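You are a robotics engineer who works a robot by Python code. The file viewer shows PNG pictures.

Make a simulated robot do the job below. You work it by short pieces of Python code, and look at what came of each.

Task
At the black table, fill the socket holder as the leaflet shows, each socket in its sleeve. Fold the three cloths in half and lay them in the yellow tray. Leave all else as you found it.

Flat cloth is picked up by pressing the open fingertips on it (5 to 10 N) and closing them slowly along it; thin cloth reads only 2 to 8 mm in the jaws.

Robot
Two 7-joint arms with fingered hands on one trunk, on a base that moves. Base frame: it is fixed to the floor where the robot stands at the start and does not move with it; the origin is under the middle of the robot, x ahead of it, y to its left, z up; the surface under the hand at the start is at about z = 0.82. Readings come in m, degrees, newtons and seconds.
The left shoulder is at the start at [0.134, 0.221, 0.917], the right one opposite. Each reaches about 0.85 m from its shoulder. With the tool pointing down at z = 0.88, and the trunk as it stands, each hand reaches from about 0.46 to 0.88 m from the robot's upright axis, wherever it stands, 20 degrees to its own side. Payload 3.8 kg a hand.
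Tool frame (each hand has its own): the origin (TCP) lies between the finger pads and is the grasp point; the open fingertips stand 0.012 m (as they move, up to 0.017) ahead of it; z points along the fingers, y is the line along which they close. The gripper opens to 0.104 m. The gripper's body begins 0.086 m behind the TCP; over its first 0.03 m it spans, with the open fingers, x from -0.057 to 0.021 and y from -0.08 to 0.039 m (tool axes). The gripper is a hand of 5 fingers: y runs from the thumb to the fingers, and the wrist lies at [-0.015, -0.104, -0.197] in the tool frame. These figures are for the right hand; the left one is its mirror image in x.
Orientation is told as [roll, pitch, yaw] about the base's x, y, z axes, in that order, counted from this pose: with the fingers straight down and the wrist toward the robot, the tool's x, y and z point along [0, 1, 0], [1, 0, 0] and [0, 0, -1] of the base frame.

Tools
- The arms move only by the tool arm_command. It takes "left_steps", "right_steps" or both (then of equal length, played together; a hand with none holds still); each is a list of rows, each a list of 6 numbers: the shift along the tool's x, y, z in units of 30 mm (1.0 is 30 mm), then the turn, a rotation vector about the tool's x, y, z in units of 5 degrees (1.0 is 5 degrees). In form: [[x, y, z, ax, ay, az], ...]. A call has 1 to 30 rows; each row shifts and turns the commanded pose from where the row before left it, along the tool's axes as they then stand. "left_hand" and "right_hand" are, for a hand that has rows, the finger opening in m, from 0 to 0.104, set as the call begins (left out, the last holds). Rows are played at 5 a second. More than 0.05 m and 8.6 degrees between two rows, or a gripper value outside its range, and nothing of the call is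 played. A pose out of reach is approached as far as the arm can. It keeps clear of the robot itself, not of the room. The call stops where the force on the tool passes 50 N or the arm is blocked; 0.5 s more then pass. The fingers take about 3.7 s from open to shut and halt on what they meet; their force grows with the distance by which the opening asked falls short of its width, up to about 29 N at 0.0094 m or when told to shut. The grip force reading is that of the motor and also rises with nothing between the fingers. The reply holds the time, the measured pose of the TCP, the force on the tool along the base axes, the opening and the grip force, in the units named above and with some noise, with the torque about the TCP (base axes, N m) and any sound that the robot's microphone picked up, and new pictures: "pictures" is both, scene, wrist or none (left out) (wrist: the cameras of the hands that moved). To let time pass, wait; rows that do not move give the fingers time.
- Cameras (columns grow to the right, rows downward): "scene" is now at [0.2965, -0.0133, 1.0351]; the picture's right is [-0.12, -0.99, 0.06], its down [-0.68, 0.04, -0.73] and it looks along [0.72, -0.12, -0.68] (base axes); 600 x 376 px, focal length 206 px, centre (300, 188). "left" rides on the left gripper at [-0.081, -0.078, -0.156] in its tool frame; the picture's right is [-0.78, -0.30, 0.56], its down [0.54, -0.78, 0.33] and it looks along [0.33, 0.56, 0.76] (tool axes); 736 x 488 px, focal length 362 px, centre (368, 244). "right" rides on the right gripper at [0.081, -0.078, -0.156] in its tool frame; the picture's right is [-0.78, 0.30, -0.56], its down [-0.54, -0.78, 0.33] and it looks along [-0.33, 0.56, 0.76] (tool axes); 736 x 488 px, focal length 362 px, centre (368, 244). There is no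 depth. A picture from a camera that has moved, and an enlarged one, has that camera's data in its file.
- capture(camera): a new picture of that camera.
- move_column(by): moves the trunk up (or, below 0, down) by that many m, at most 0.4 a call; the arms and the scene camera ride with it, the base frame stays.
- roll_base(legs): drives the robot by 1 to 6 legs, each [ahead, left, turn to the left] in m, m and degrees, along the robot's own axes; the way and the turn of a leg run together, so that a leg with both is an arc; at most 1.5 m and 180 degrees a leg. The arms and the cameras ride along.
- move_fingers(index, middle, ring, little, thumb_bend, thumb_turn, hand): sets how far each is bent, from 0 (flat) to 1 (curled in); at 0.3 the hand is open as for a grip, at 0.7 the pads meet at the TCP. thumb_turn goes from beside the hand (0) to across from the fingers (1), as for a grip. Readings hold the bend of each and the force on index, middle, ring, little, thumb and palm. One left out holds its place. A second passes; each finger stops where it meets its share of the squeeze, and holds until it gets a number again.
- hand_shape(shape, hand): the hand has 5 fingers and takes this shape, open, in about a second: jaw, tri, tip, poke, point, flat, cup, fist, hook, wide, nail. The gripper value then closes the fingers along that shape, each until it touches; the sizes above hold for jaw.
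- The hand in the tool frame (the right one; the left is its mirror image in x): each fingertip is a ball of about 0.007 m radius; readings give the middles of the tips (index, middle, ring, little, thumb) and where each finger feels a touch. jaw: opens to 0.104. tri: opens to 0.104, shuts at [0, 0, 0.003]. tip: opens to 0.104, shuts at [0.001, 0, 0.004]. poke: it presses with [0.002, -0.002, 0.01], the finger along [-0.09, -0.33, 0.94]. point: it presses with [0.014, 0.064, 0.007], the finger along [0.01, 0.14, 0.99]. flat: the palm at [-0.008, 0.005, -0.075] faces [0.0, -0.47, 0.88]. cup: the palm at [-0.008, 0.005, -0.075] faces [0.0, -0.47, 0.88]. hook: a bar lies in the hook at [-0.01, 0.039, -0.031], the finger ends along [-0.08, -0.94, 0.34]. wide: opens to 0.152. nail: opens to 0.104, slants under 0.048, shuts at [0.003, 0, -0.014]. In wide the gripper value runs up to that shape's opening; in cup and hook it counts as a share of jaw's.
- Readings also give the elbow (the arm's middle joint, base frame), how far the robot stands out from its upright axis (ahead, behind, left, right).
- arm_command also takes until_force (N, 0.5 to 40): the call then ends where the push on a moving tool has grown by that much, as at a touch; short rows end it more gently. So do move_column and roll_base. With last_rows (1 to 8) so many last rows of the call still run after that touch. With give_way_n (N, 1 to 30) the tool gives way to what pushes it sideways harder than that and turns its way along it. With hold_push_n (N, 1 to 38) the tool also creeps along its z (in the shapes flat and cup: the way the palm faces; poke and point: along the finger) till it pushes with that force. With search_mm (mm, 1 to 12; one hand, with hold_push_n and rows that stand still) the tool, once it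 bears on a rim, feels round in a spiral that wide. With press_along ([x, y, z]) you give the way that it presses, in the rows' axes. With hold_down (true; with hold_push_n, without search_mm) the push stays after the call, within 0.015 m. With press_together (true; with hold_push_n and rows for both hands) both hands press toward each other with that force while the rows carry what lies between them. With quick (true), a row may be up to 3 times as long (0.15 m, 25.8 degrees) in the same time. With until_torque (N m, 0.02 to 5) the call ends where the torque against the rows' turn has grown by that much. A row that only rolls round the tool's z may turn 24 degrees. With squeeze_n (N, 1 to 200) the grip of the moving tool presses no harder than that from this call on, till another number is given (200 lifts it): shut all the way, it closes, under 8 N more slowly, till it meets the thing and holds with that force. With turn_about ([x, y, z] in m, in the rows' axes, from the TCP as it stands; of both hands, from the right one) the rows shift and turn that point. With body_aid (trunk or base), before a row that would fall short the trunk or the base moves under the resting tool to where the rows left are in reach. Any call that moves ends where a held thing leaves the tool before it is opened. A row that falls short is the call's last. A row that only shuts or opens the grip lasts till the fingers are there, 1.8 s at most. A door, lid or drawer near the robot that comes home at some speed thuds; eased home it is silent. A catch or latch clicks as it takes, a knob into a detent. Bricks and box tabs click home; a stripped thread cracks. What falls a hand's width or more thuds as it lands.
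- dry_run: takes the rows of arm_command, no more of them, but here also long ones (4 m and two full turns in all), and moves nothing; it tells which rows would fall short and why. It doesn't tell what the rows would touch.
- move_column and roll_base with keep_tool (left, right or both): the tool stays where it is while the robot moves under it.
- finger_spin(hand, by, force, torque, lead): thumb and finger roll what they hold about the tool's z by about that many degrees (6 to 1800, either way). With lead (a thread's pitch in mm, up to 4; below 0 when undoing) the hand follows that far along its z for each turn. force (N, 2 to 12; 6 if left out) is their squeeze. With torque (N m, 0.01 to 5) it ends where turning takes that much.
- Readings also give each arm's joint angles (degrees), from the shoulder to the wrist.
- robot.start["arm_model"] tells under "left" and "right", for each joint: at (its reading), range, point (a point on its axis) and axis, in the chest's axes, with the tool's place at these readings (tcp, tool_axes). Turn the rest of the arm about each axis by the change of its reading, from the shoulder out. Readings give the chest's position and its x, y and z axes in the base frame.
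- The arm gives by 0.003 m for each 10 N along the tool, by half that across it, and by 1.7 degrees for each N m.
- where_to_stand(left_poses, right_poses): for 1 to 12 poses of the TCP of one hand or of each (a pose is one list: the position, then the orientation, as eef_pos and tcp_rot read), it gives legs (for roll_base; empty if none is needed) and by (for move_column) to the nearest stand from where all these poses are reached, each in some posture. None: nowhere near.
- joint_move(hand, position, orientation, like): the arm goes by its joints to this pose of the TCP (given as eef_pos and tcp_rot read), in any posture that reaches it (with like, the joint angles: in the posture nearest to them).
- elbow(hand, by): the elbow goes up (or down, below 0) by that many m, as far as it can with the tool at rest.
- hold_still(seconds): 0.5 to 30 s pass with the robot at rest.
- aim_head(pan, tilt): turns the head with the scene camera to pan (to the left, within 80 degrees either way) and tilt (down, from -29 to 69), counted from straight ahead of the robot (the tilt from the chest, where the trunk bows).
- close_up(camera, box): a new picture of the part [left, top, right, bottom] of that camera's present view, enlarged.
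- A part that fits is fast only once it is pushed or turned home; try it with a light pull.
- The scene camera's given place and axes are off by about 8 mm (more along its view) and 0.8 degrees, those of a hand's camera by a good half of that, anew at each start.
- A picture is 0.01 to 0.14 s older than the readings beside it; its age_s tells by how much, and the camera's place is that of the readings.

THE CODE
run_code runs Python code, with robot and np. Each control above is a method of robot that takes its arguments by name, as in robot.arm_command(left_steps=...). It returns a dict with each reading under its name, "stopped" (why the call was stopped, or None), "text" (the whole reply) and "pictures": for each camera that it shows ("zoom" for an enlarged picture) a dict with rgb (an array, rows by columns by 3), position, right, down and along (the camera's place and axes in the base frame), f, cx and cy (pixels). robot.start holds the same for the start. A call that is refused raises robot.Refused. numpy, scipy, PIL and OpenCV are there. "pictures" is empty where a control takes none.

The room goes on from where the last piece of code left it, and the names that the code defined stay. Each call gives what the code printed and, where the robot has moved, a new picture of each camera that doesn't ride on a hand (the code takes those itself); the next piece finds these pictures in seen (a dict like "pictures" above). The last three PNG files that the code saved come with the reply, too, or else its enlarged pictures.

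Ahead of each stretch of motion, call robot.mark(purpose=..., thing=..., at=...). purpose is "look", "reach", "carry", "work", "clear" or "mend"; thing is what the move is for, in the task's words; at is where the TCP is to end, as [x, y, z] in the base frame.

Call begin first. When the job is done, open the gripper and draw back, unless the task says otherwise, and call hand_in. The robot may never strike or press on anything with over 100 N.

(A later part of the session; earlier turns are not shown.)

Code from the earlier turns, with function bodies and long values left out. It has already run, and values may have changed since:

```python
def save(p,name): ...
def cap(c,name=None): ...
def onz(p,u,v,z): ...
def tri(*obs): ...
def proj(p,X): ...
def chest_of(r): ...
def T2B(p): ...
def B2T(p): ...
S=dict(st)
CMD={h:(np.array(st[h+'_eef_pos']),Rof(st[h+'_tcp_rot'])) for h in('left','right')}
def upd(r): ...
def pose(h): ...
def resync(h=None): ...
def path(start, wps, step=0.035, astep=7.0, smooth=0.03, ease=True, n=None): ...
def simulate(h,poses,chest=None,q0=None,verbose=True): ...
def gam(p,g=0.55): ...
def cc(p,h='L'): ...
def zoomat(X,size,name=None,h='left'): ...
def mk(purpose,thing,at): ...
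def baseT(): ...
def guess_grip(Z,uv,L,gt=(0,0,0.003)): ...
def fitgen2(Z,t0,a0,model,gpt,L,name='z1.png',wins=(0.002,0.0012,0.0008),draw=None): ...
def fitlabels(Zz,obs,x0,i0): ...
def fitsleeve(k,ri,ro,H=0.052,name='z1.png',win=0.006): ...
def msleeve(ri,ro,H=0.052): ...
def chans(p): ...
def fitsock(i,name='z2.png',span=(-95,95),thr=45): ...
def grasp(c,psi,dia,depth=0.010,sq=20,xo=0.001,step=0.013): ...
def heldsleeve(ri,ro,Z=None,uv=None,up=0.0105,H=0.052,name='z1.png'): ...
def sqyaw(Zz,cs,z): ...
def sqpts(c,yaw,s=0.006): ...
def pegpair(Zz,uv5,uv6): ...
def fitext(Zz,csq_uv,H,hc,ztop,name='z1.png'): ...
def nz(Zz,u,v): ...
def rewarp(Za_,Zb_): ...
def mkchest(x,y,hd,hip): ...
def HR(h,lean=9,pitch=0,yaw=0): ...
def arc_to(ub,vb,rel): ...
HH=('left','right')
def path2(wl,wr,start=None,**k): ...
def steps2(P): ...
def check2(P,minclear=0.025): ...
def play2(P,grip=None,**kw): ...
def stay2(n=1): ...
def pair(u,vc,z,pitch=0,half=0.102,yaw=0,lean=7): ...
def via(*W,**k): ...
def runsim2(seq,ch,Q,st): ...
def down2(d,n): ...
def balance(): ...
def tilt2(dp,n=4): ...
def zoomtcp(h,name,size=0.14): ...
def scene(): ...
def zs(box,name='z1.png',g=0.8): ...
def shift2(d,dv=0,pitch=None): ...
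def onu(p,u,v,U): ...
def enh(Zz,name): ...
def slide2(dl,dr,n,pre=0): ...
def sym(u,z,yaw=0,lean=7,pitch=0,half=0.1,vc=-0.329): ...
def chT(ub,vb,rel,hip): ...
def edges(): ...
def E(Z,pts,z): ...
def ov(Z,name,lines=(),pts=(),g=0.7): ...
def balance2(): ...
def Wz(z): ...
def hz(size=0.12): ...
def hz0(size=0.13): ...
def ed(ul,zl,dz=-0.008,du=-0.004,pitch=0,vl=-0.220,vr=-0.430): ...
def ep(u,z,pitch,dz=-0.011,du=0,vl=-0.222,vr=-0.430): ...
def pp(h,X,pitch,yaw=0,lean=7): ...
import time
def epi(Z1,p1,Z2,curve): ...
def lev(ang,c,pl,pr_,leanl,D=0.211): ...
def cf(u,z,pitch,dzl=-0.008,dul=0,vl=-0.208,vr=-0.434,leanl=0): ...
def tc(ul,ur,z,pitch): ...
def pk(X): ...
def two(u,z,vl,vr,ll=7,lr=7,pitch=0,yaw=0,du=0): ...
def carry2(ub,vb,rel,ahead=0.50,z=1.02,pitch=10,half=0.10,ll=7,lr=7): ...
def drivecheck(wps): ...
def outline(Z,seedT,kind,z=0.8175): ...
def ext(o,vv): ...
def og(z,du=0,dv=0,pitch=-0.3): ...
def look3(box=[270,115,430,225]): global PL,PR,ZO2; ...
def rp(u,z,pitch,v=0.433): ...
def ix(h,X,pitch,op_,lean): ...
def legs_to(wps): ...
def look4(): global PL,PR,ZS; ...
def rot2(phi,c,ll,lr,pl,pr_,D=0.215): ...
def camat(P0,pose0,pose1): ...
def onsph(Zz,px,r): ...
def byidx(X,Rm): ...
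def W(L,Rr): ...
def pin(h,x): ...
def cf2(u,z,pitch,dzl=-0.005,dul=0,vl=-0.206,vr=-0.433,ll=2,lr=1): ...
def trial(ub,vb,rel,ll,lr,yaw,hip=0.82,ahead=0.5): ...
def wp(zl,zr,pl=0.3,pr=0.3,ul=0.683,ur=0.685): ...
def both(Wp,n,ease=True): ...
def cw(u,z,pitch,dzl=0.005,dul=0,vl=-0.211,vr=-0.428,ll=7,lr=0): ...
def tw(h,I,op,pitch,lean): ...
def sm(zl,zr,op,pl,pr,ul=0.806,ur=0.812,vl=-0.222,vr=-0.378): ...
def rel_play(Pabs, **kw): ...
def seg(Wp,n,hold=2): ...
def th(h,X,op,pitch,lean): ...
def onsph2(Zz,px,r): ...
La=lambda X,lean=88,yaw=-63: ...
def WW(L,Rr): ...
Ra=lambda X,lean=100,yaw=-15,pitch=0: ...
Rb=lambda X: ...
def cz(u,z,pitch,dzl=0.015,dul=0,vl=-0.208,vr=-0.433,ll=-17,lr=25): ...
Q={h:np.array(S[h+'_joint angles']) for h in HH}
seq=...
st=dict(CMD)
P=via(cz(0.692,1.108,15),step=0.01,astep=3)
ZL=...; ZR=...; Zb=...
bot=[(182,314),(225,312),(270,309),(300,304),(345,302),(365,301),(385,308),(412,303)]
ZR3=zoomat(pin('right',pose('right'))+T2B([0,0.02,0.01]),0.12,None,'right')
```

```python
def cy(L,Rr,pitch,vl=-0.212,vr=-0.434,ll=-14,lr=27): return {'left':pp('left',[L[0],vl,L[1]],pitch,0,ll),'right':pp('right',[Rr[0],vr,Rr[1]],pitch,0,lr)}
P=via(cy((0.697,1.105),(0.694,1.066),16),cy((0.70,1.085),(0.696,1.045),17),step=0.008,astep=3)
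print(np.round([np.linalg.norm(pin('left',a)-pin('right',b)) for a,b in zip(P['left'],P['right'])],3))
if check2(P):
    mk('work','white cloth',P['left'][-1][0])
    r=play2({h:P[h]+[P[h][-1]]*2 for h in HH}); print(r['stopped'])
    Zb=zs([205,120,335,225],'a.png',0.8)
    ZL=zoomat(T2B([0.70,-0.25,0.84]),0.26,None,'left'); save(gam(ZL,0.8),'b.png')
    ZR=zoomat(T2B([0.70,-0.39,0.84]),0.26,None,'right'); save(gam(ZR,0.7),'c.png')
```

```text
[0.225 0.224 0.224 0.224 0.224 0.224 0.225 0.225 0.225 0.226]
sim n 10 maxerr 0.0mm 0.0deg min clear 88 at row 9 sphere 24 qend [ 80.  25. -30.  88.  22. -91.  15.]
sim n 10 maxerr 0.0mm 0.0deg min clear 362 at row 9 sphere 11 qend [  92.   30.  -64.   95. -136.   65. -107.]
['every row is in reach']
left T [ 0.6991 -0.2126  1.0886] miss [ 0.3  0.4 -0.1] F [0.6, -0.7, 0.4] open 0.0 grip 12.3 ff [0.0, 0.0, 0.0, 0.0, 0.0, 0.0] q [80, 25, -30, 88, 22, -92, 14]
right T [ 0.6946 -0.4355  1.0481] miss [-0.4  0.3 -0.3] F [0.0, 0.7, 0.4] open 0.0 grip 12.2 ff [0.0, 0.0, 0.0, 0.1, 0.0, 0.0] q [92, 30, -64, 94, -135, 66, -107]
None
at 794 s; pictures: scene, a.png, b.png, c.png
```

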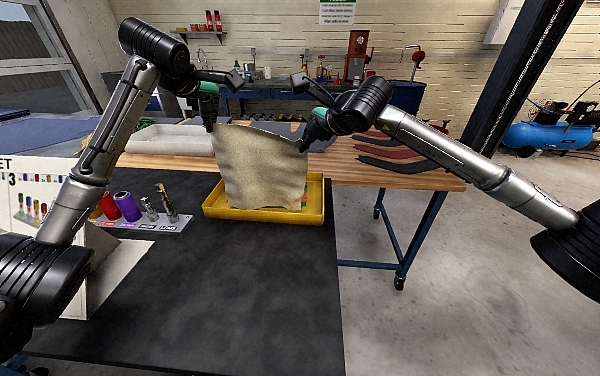

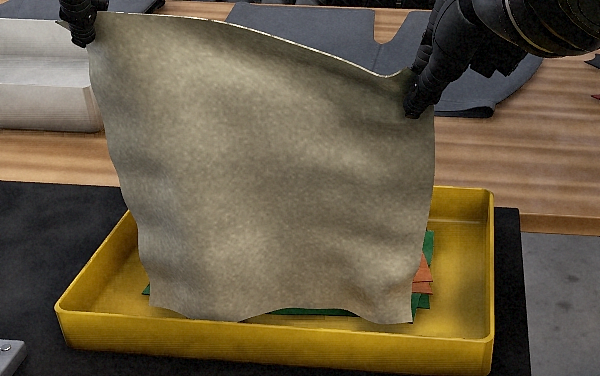

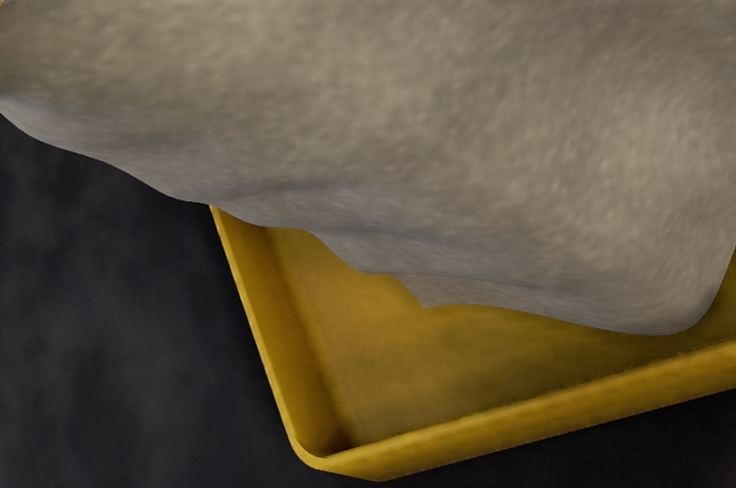

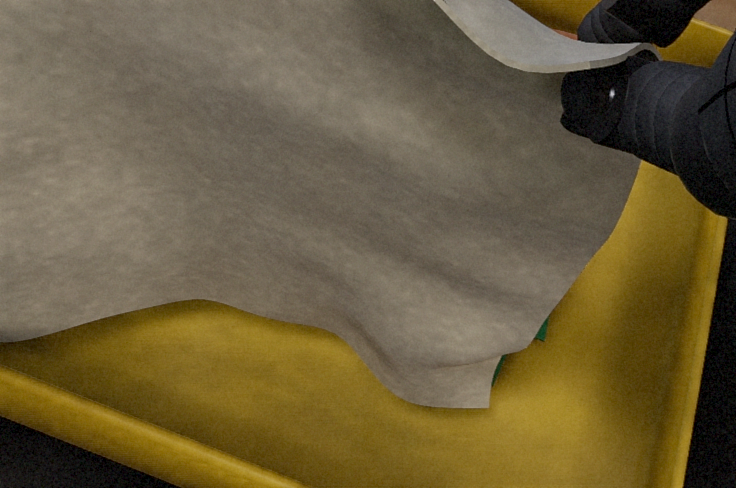

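```python
for n,a,b in [('BL',(Zb,150,306),(ZL,425,307)),('BR',(Zb,411,322),(ZR,490,407))]:
    x,e=tri(a,b); print(n,np.round(B2T(x),4),e)
bot=[(150,306),(175,313),(200,320),(235,321),(260,312),(290,307),(340,309),(365,319),(385,323),(411,322)]
for p in [(500,307),(590,324),(670,334),(710,305)]: print(epi(ZL,p,Zb,bot))
for p in [(10,342),(100,319),(200,299),(330,332),(410,402)]: print(epi(ZR,p,Zb,bot))
```

```text
BL [ 0.7019 -0.2032  0.8387] [0.0012, 0.0012]
BR [ 0.7038 -0.4336  0.8358] [0.0007, 0.0007]
(0.0001, array([ 0.6914, -0.2273,  0.8424]), array([171., 312.]))
(0.0001, array([ 0.675 , -0.2516,  0.8516]), array([191., 317.]))
(0.0, array([ 0.6639, -0.2704,  0.8593]), array([207., 320.]))
(0.0002, array([ 0.6683, -0.2829,  0.856 ]), array([224., 321.]))
(0.0002, array([ 0.6654, -0.2831,  0.8584]), array([223., 321.]))
(0.0, array([ 0.6822, -0.3012,  0.8517]), array([251., 315.]))
(0.0001, array([ 0.7003, -0.3257,  0.8468]), array([286., 308.]))
(0.0002, array([ 0.7058, -0.3717,  0.844 ]), array([340., 309.]))
(0.0, array([ 0.6945, -0.4075,  0.8416]), array([380., 322.]))
at 794 s; pictures: none, as the robot has not moved
```

```python
P=via(cy((0.706,1.088),(0.703,1.050),17,vl=-0.2115,vr=-0.435,ll=-28,lr=31),step=0.008,astep=3)
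print(np.round([np.linalg.norm(pin('left',a)-pin('right',b)) for a,b in zip(P['left'],P['right'])],3))
print('cams',np.round([np.linalg.norm(a[0]+a[1]@[-0.081,-0.078,-0.156]-b[0]-b[1]@[0.081,-0.078,-0.156]) for a,b in zip(P['left'],P['right'])],3))
if check2(P):
    r=play2({h:P[h]+[P[h][-1]]*2 for h in HH}); print(r['stopped'])
    Zb=zs([205,120,335,225],'a.png',0.8)
    ZL=zoomat(T2B([0.70,-0.25,0.84]),0.26,None,'left'); save(gam(ZL,0.8),'b.png')
    ZR=zoomat(T2B([0.70,-0.39,0.84]),0.26,None,'right'); save(gam(ZR,0.7),'c.png')
```

```text
[0.226 0.226 0.226 0.226 0.227 0.227]
cams [0.105 0.102 0.1   0.099 0.099 0.099]
sim n 6 maxerr 0.0mm 0.0deg min clear 89 at row 0 sphere 25 qend [ 84.  23. -39.  86.  12. -93.  13.]
sim n 6 maxerr 0.0mm 0.0deg min clear 364 at row 0 sphere 11 qend [  91.   31.  -63.   94. -134.   61. -108.]
['every row is in reach']
left T [ 0.7054 -0.2137  1.0903] miss [ 0.4 -0.4 -1.1] F [0.6, -0.3, 0.6] open 0.0 grip 12.3 ff [0.1, 0.0, 0.0, 0.0, 0.1, 0.0] q [84, 23, -39, 86, 12, -94, 13]
right T [ 0.7022 -0.4376  1.0532] miss [ 0.1 -0.6 -0.1] F [0.0, 0.3, 0.2] open 0.0 grip 12.2 ff [0.1, 0.0, 0.0, 0.0, 0.0, 0.0] q [91, 32, -63, 94, -134, 61, -108]
None
at 796 s; pictures: scene, a.png, b.png, c.png
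```

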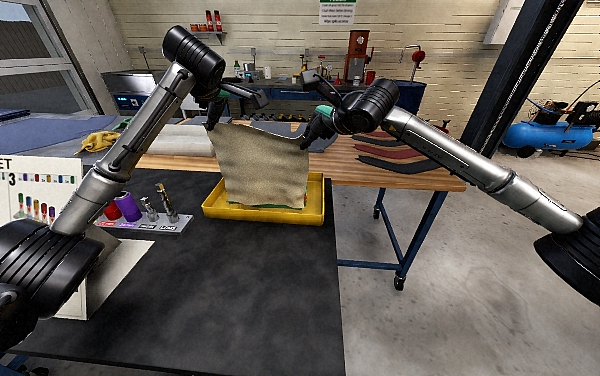

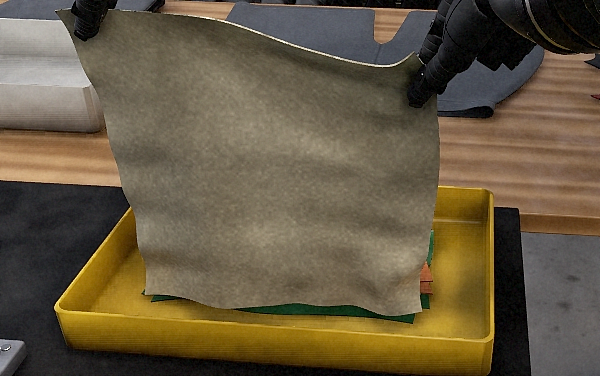

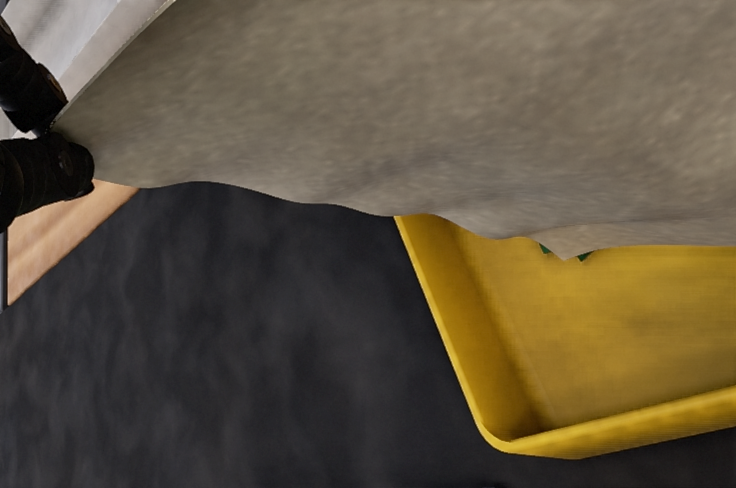

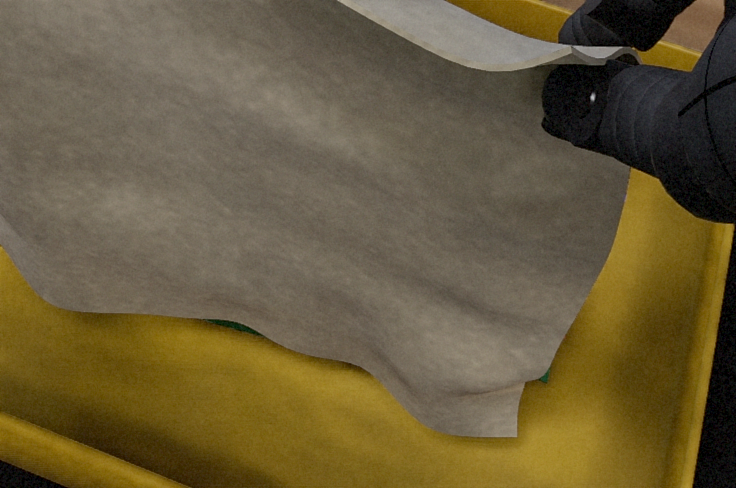

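```python
kq=dict(vl=-0.2115,vr=-0.435,ll=-26,lr=29)
P=via(cy((0.711,1.072),(0.709,1.033),18,**kq),cy((0.742,1.053),(0.741,1.014),21,**kq),cy((0.797,1.008),(0.797,0.969),28,**kq),cy((0.845,0.962),(0.845,0.923),32,**kq),step=0.012,smooth=0.02)
print(len(P['left']),'cams',np.round([np.linalg.norm(a[0]+a[1]@[-0.081,-0.078,-0.156]-b[0]-b[1]@[0.081,-0.078,-0.156]) for a,b in zip(P['left'],P['right'])],3))
if check2(P):
    mk('work','white cloth',P['left'][-1][0])
    r=play2({h:P[h]+[P[h][-1]] for h in HH}); print(r['stopped'])
    Zb=zs([205,130,335,225],'a.png',0.8)
    save(gam(cc(cap('left'),'L'),0.8),'b.png'); save(gam(cc(cap('right'),'R'),0.7),'c.png')
```

```text
18 cams [0.098 0.097 0.096 0.096 0.096 0.096 0.096 0.096 0.097 0.097 0.097 0.097
 0.097 0.097 0.097 0.097 0.097 0.097]
sim n 18 maxerr 0.1mm 0.0deg min clear 88 at row 8 sphere 23 qend [ 79.  14. -45.  55.  -6. -53.  32.]
sim n 18 maxerr 0.0mm 0.0deg min clear 366 at row 5 sphere 11 qend [  83.   17.  -69.   56. -156.   25. -111.]
['every row is in reach']
left T [ 0.844  -0.2139  0.9654] miss [ 0.8 -0.7  0.4] F [0.4, -0.1, 1.1] open 0.0 grip 11.4 ff [0.0, 0.0, 0.0, 0.0, 0.0, 0.1] q [79, 14, -45, 55, -7, -52, 32]
right T [ 0.8427 -0.4361  0.9251] miss [-0.3  0.9 -0.9] F [0.0, 0.1, 0.5] open 0.0 grip 11.8 ff [0.0, 0.1, 0.0, 0.0, 0.0, 0.1] q [83, 17, -69, 56, -155, 24, -111]
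None
at 801 s; pictures: scene, a.png, b.png, c.png
```

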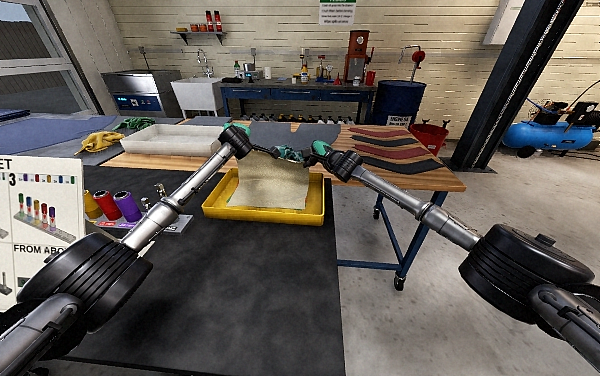

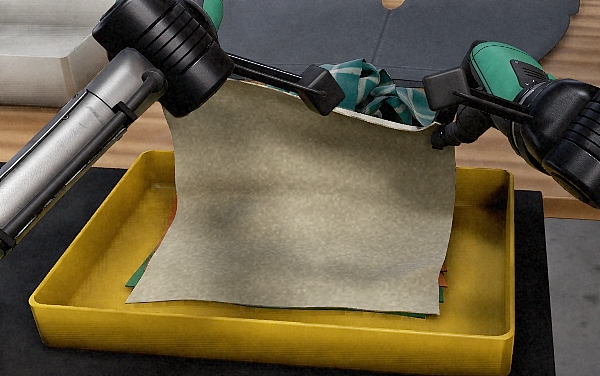

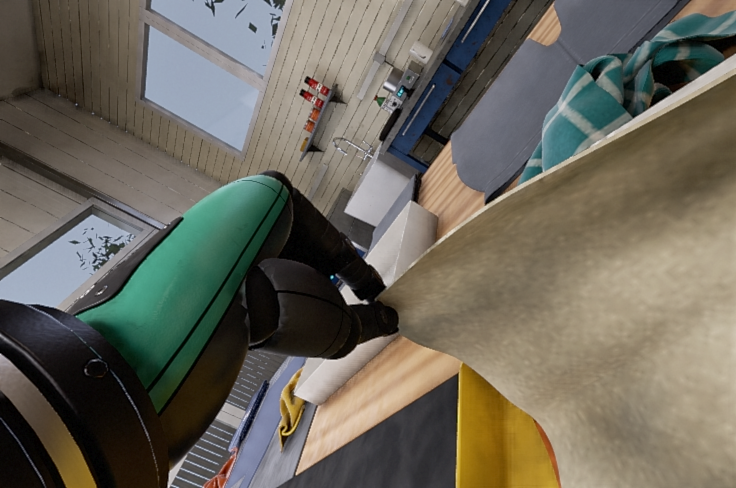

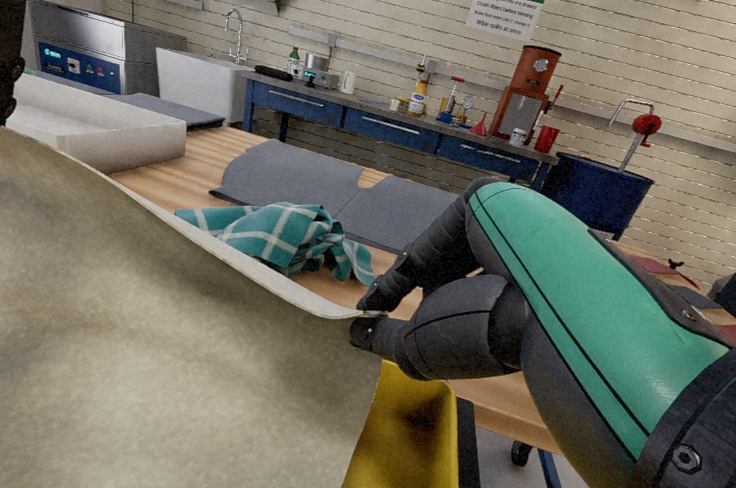

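```python
LLc=B2T(onz(Zb,124,303,0.826)); LRc=B2T(onz(Zb,439,315,0.827)); print(LLc,LRc,B2T(onz(Zb,280,306,0.828)))
print('sides',[np.round(B2T(onz(Zb,*p,z)),3).tolist() for p,z in [((150,260),0.833),((176,213),0.843),((441,275),0.832),((450,240),0.84)]])
```

```text
[ 0.7117 -0.1896  0.826 ] [ 0.7177 -0.4448  0.827 ] [ 0.7165 -0.3169  0.828 ]
sides [[0.762, -0.194, 0.833], [0.821, -0.199, 0.843], [0.764, -0.444, 0.832], [0.804, -0.449, 0.84]]
at 801 s; pictures: none, as the robot has not moved
```

```python
kq=dict(vl=-0.206,vr=-0.429,ll=-22,lr=25)
P=via(cy((0.847,0.954),(0.847,0.916),32,**dict(kq,ll=-25,lr=28,vl=-0.209,vr=-0.432)),cy((0.812,0.940),(0.825,0.908),28,**kq),cy((0.775,0.908),(0.797,0.889),24,**kq),cy((0.750,0.879),(0.781,0.871),21,**kq),cy((0.736,0.853),(0.771,0.856),19,**kq),step=0.009,smooth=0.012)
print(len(P['left']),np.round([np.linalg.norm(pin('left',a)-pin('right',b)) for a,b in zip(P['left'],P['right'])],3))
print('cams',np.round([np.linalg.norm(a[0]+a[1]@[-0.081,-0.078,-0.156]-b[0]-b[1]@[0.081,-0.078,-0.156]) for a,b in zip(P['left'],P['right'])],3))
for h,sx in (('left',1),('right',-1)):
    p_,Rm=P[h][-1]; print(h,[np.round(B2T(p_+Rm@np.array(q)),3).tolist() for q in ([sx*0.058,-0.007,-0.062],[sx*0.05,0.03,-0.05],[0,-0.068,-0.1],[sx*0.015,-0.104,-0.197],[-sx*0.081,-0.078,-0.156])])
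if check2(P):
    mk('work','white cloth',P['left'][-1][0])
    r=play2({h:P[h]+[P[h][-1]] for h in HH},); print(r['stopped'])
    Zb=zs([205,150,335,225],'a.png',0.8)
    ZL=zoomat(T2B([0.745,-0.235,0.84]),0.2,None,'left'); save(gam(ZL,0.9),'b.png')
    ZR=zoomat(T2B([0.755,-0.41,0.84]),0.2,None,'right'); save(gam(ZR,0.7),'c.png')
```

```text
20 [0.226 0.226 0.226 0.226 0.226 0.226 0.226 0.225 0.225 0.225 0.225 0.225
 0.225 0.225 0.225 0.225 0.225 0.226 0.226 0.226]
cams [0.097 0.095 0.093 0.09  0.088 0.088 0.087 0.087 0.088 0.089 0.09  0.091
 0.092 0.094 0.095 0.097 0.099 0.101 0.103 0.103]
left [[0.702, -0.177, 0.929], [0.742, -0.18, 0.928], [0.64, -0.245, 0.922], [0.575, -0.267, 1.001], [0.624, -0.341, 0.939]]
right [[0.753, -0.509, 0.887], [0.79, -0.497, 0.892], [0.676, -0.473, 0.923], [0.615, -0.528, 0.988], [0.639, -0.423, 1.0]]
sim n 20 maxerr 0.1mm 0.0deg min clear 70 at row 19 sphere 23 qend [ 60.  28. -43.  83.   4. -66.  29.]
sim n 20 maxerr 0.0mm 0.0deg min clear 360 at row 16 sphere 11 qend [  78.   22.  -70.   72. -153.   42. -107.]
['every row is in reach']
left T [ 0.7342 -0.2077  0.8569] miss [-0.6 -0.1  0.4] F [0.4, -0.1, 1.0] open 0.0 grip 11.6 ff [0.0, 0.0, 0.0, 0.0, 0.0, 0.0] q [60, 28, -43, 84, 4, -66, 29]
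right T [ 0.7698 -0.4311  0.8595] miss [-0.1 -0.4  0.1] F [0.0, 0.4, 0.4] open 0.0 grip 11.9 ff [0.0, 0.1, 0.1, 0.1, 0.1, 0.0] q [78, 22, -70, 73, -154, 42, -106]
None
at 805 s; pictures: scene, a.png, b.png, c.png
```

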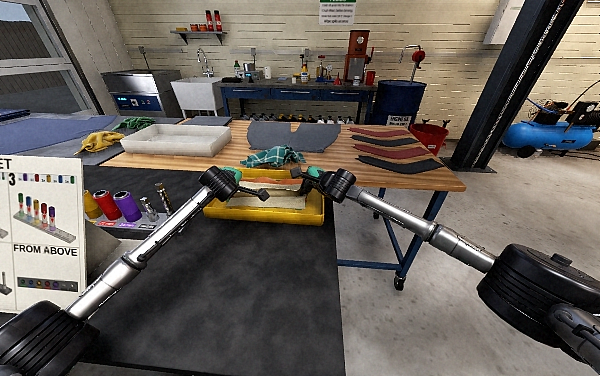

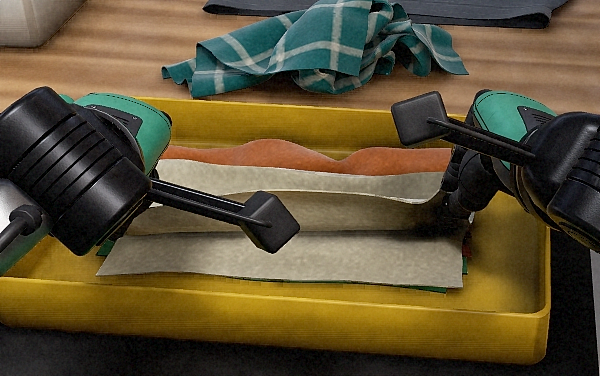

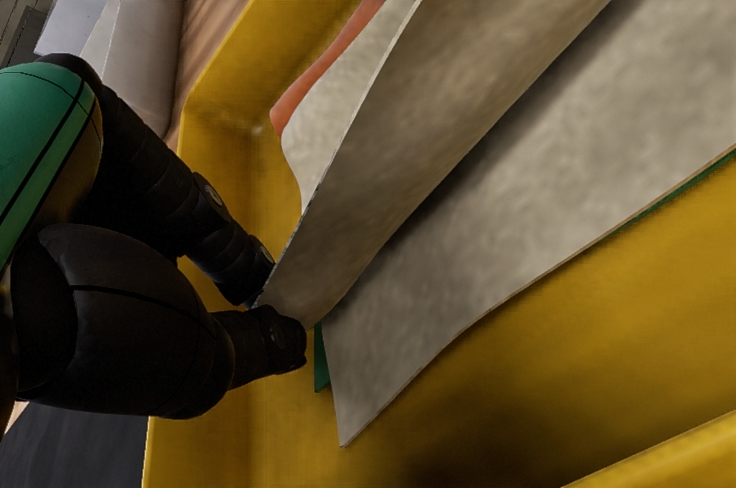

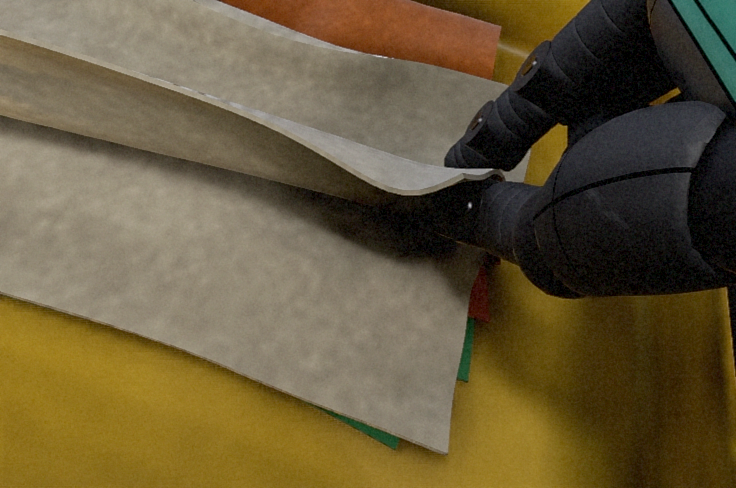

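```python
top=[(150,190),(190,196),(230,196),(270,192),(310,192),(350,194),(385,199),(410,203),(430,199),(441,190)]
for p in [(5,32),(150,80),(270,128),(340,163),(400,192),(440,185),(463,177)]: print('topR',epi(ZR,p,Zb,top))
for p in [(330,165),(375,78),(416,2)]: print('topL',epi(ZL,p,Zb,top))
print('base R',[np.round(B2T(onz(ZR,*p,0.838)),3).tolist() for p in [(5,118),(150,152),(300,186),(380,205)]])
print('base L',[np.round(B2T(onz(ZL,*p,0.836)),3).tolist() for p in [(320,320),(390,240),(500,120),(608,2)]])
print('lower',[np.round(B2T(tri(a,b)[0]),4).tolist() for a,b in [((ZL,342,447),(Zb,95,275)),((ZR,447,454),(Zb,462,288))]])
crease=[(160,160),(240,167),(300,169),(370,175),(440,171)]
for p in [(225,3),(300,33),(380,55),(500,82)]: print('crease',epi(ZR,p,Zb,crease))
print('creaseL',epi(ZL,(282,135),Zb,[(140,158),(160,160),(240,167)]))
```

```text
topR (0.0001, array([ 0.7493, -0.3143,  0.8775]), array([277., 192.]))
topR (0.0001, array([ 0.7491, -0.3509,  0.8792]), array([329., 193.]))
topR (0.0001, array([ 0.7492, -0.3807,  0.8775]), array([373., 197.]))
topR (0.0, array([ 0.7475, -0.3988,  0.8764]), array([399., 201.]))
topR (0.0001, array([ 0.7405, -0.4144,  0.8825]), array([420., 201.]))
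topR (0.0001, array([ 0.7464, -0.4221,  0.8823]), array([433., 197.]))
topR (0.0, array([ 0.7475, -0.4263,  0.886 ]), array([439., 192.]))
topL (0.0, array([ 0.8288, -0.1967,  0.8169]), array([161., 192.]))
topL (0.0001, array([ 0.7627, -0.271 ,  0.8625]), array([223., 196.]))
topL (0.0, array([ 0.7561, -0.2944,  0.8704]), array([252., 194.]))
base R [[0.755, -0.304, 0.838], [0.76, -0.343, 0.838], [0.767, -0.385, 0.838], [0.77, -0.408, 0.838]]
base L [[0.741, -0.205, 0.836], [0.746, -0.239, 0.836], [0.75, -0.282, 0.836], [0.754, -0.316, 0.836]]
lower [[0.7123, -0.1896, 0.8232], [0.7164, -0.4449, 0.8291]]
crease (0.0002, array([ 0.8082, -0.3387,  0.858 ]), array([329., 171.]))
crease (0.0, array([ 0.8096, -0.364 ,  0.8558]), array([363., 174.]))
crease (0.0002, array([ 0.8104, -0.3911,  0.8578]), array([399., 173.]))
crease (0.0034, array([ 0.7867, -0.4263,  0.88  ]), array([440., 171.]))
creaseL (0.0, array([ 0.8593, -0.18  ,  0.8276]), array([151., 159.]))
at 805 s; pictures: none, as the robot has not moved
```

```python
P=via(cy((0.731,0.850),(0.766,0.852),19,**kq),step=0.003)
if check2(P):
    r=play2(P)
    mk('clear','white cloth',T2B([0.68,-0.18,0.98]))
    W1=cy((0.724,0.857),(0.746,0.859),17,**kq)
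    P1={h:path(CMD[h],[W1[h]],n=7,ease=False) for h in HH}
    Ws=[cy((0.719,0.864),(0.741,0.866),15,vl=-0.180,vr=-0.467,ll=-8,lr=18),cy((0.712,0.91),(0.733,0.91),13,vl=-0.175,vr=-0.478,ll=-2,lr=14),cy((0.70,0.97),(0.71,0.97),12,vl=-0.19,vr=-0.47,ll=4,lr=10)]
    P2={h:path(W1[h],[w[h] for w in Ws],step=0.011,astep=4,smooth=0.008) for h in HH}
    n=max(len(P2[h]) for h in HH); P2={h:path(W1[h],[w[h] for w in Ws],step=0.011,astep=4,smooth=0.008,n=n) for h in HH}
    P={h:P1[h]+P2[h] for h in HH}; print(len(P['left']))
    if check2(P,0.025):
        r=upd(robot.arm_command(**steps2(P),left_hand=0.025,right_hand=0.045)); resync(); print(r['stopped'],r['text'][-300:] if r['stopped'] else '')
        Zb=zs([195,155,335,230],'a.png',0.8)
        ZL=zoomat(T2B([0.77,-0.26,0.83]),0.28,None,'left'); save(gam(ZL,0.9),'b.png')
        ZR=zoomat(T2B([0.77,-0.38,0.83]),0.28,None,'right'); save(gam(ZR,0.7),'c.png')
```

```text
sim n 4 maxerr 0.0mm 0.0deg min clear 69 at row 0 sphere 23 qend [ 59.  28. -43.  85.   3. -67.  29.]
sim n 4 maxerr 0.0mm 0.0deg min clear 359 at row 3 sphere 11 qend [  77.   23.  -70.   74. -154.   42. -106.]
['every row is in reach']
left T [ 0.7299 -0.2075  0.8543] miss [ 0.1 -0.   0.8] F [0.8, -0.4, 0.9] open 0.0 grip 12.6 ff [0.1, 0.0, 0.0, 0.1, 0.1, 0.0] q [59, 28, -43, 85, 3, -67, 30]
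right T [ 0.765  -0.4305  0.8554] miss [ 0.2  0.2 -0. ] F [0.1, 0.1, 0.2] open 0.0 grip 12.0 ff [0.1, 0.1, 0.0, 0.1, 0.0, 0.0] q [77, 23, -70, 74, -154, 42, -106]
22
sim n 22 maxerr 0.0mm 0.0deg min clear 47 at row 15 sphere 18 qend [ 67.  35. -27.  87.  42. -76.  18.]
sim n 22 maxerr 0.0mm 0.0deg min clear 338 at row 21 sphere 11 qend [  92.   27.  -69.   88. -139.   75. -114.]
['every row is in reach']
None
at 811 s; pictures: scene, a.png, b.png, c.png
```

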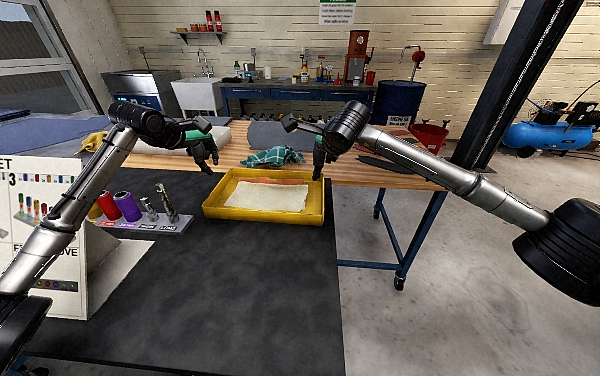

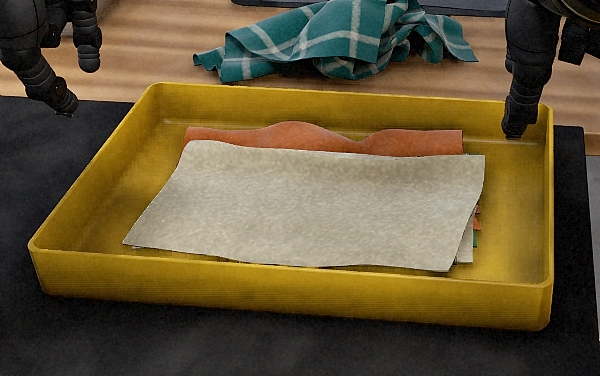

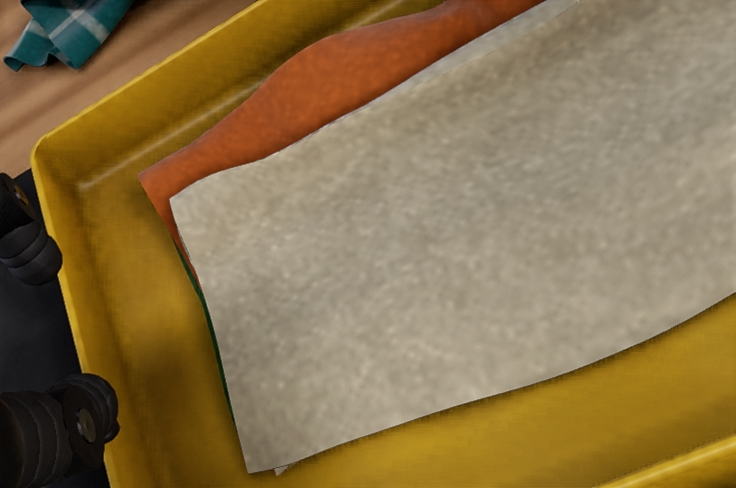

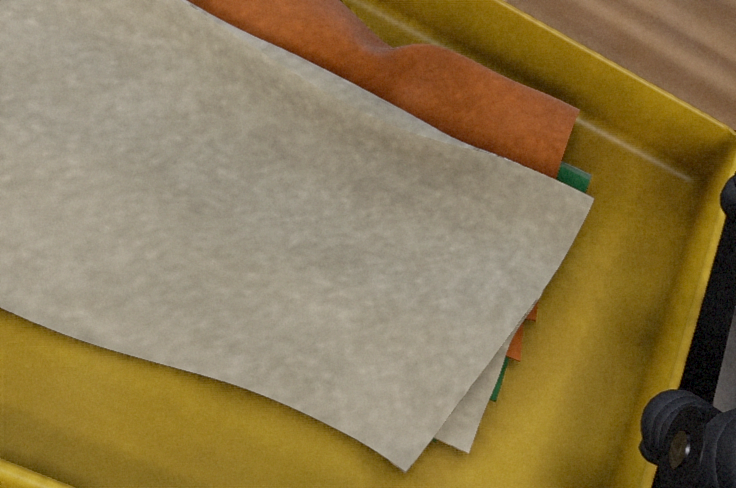

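```python
C={}
for n,a,b in [('UL',(ZL,248,473),(Zb,122,243)),('LL',(ZL,278,476),(Zb,132,248)),('UR',(ZR,405,472),(Zb,448,271)),('LR',(ZR,469,453),(Zb,472,262)),('creaseL',(ZL,170,199),(Zb,187,143)),('creaseR',(ZR,593,198),(Zb,485,155)),('orL',(ZL,139,176),(Zb,186,127)),('orR',(ZR,579,109),(Zb,462,130))]:
    x,e=tri(a,b); C[n]=B2T(x); print(n,np.round(C[n],4),e)
print('mismatch L',np.linalg.norm((C['UL']-C['LL'])[:2]),'R',np.linalg.norm((C['UR']-C['LR'])[:2]))
crease=[(187,143),(210,140),(250,149),(320,152),(420,158),(485,155)]
for p in [(200,5),(320,66),(450,137)]: print(epi(ZR,p,Zb,crease))
```

```text
UL [ 0.7114 -0.1837  0.8302] [0.0002, 0.0002]
LL [ 0.7059 -0.1934  0.8306] [0.0003, 0.0003]
UR [ 0.6997 -0.429   0.8314] [0.0003, 0.0003]
LR [ 0.7139 -0.4456  0.8291] [0.0006, 0.0006]
creaseL [ 0.8252 -0.1997  0.8483] [0.0016, 0.0016]
creaseR [ 0.8203 -0.4484  0.8527] [0.0004, 0.0004]
orL [ 0.8451 -0.1919  0.851 ] [0.0008, 0.0008]
orR [ 0.869  -0.4266  0.8456] [0.0001, 0.0001]
mismatch L 0.011183098168640606 R 0.02188939177702071
(0.0003, array([ 0.8231, -0.2787,  0.846 ]), array([281., 150.]))
(0.0006, array([ 0.8235, -0.3266,  0.8455]), array([337., 153.]))
(0.0003, array([ 0.8187, -0.3846,  0.8481]), array([406., 157.]))
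at 811 s; pictures: none, as the robot has not moved
```

```python
(ub,vb),rel=baseT(); Cf=carry2(ub,vb,rel,ahead=0.52,z=1.07,pitch=12,half=0.15,ll=5,lr=7)
P=via(Cf,step=0.025)
if check2(P,0.03):
    mk('clear','cloths',Cf['left'][0])
    r=play2(P,grip=0.09); print(r['stopped'])
    r=upd(robot.hold_still(seconds=1.0))
    Sx=cc(cap('scene'),'S')
    Zh=zs([50,160,210,250],'a.png',0.7)
    Zb=zs([195,155,335,230],'b.png',0.8)
    print('leaflet corner pred',proj(Sx,T2B([0.365,-0.06,0.8155])),'pegs',[np.round(proj(Sx,T2B([0.624,v_,0.83]))).tolist() for v_ in (0.283,-0.079)])
    PL=cc(cap('left'),'L'); save(gam(PL,0.7),'c.png')
```

```text
sim n 10 maxerr 0.0mm 0.0deg min clear 60 at row 0 sphere 16 qend [  70.   35.  -26.  125.   42. -109.   46.]
sim n 10 maxerr 0.0mm 0.0deg min clear 343 at row 0 sphere 11 qend [  96.   57.  -56.  125. -118.   88. -117.]
['every row is in reach']
left T [ 0.5322 -0.2928  1.0698] miss [-0.8  1.4 -0.2] F [0.8, 0.0, 1.1] open 0.0894 grip 0.1 ff [0.0, 0.1, 0.0, 0.0, 0.0, 0.0] q [74, 40, -30, 125, 47, -106, 50]
right T [ 0.5598 -0.5933  1.0698] miss [-0.6 -0.4 -0.2] F [-0.2, 0.0, 0.4] open 0.0891 grip 0.0 ff [0.0, 0.0, 0.0, 0.0, 0.0, 0.2] q [95, 57, -55, 125, -118, 89, -117]
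None
leaflet corner pred [ 89.9114 323.4532] pegs [[60.0, 215.0], [176.0, 223.0]]
at 815 s; pictures: scene, a.png, b.png, c.png
```

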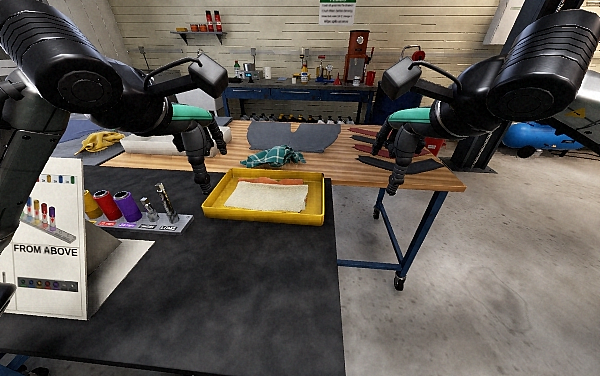

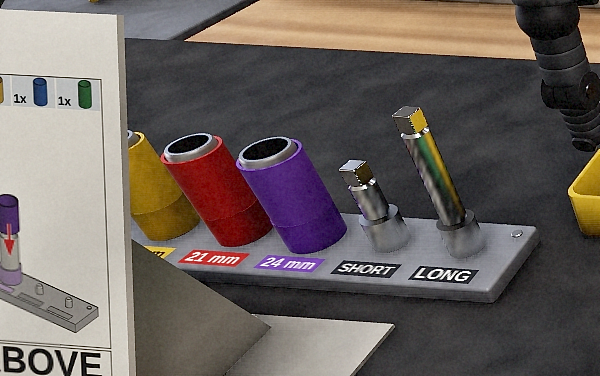

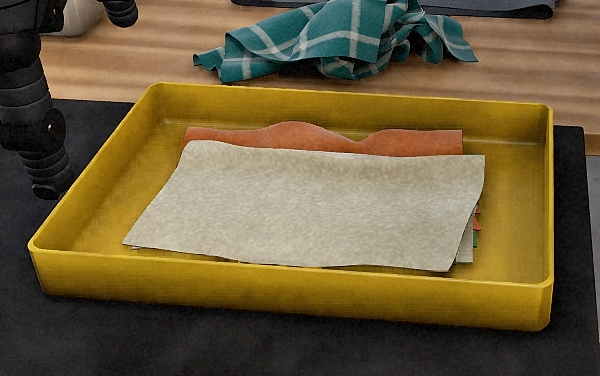

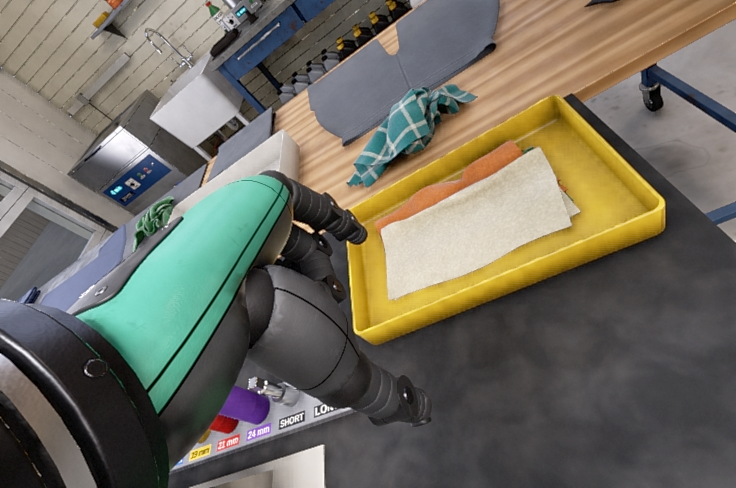

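Request:
hand_in()

```text
Handed in.
```

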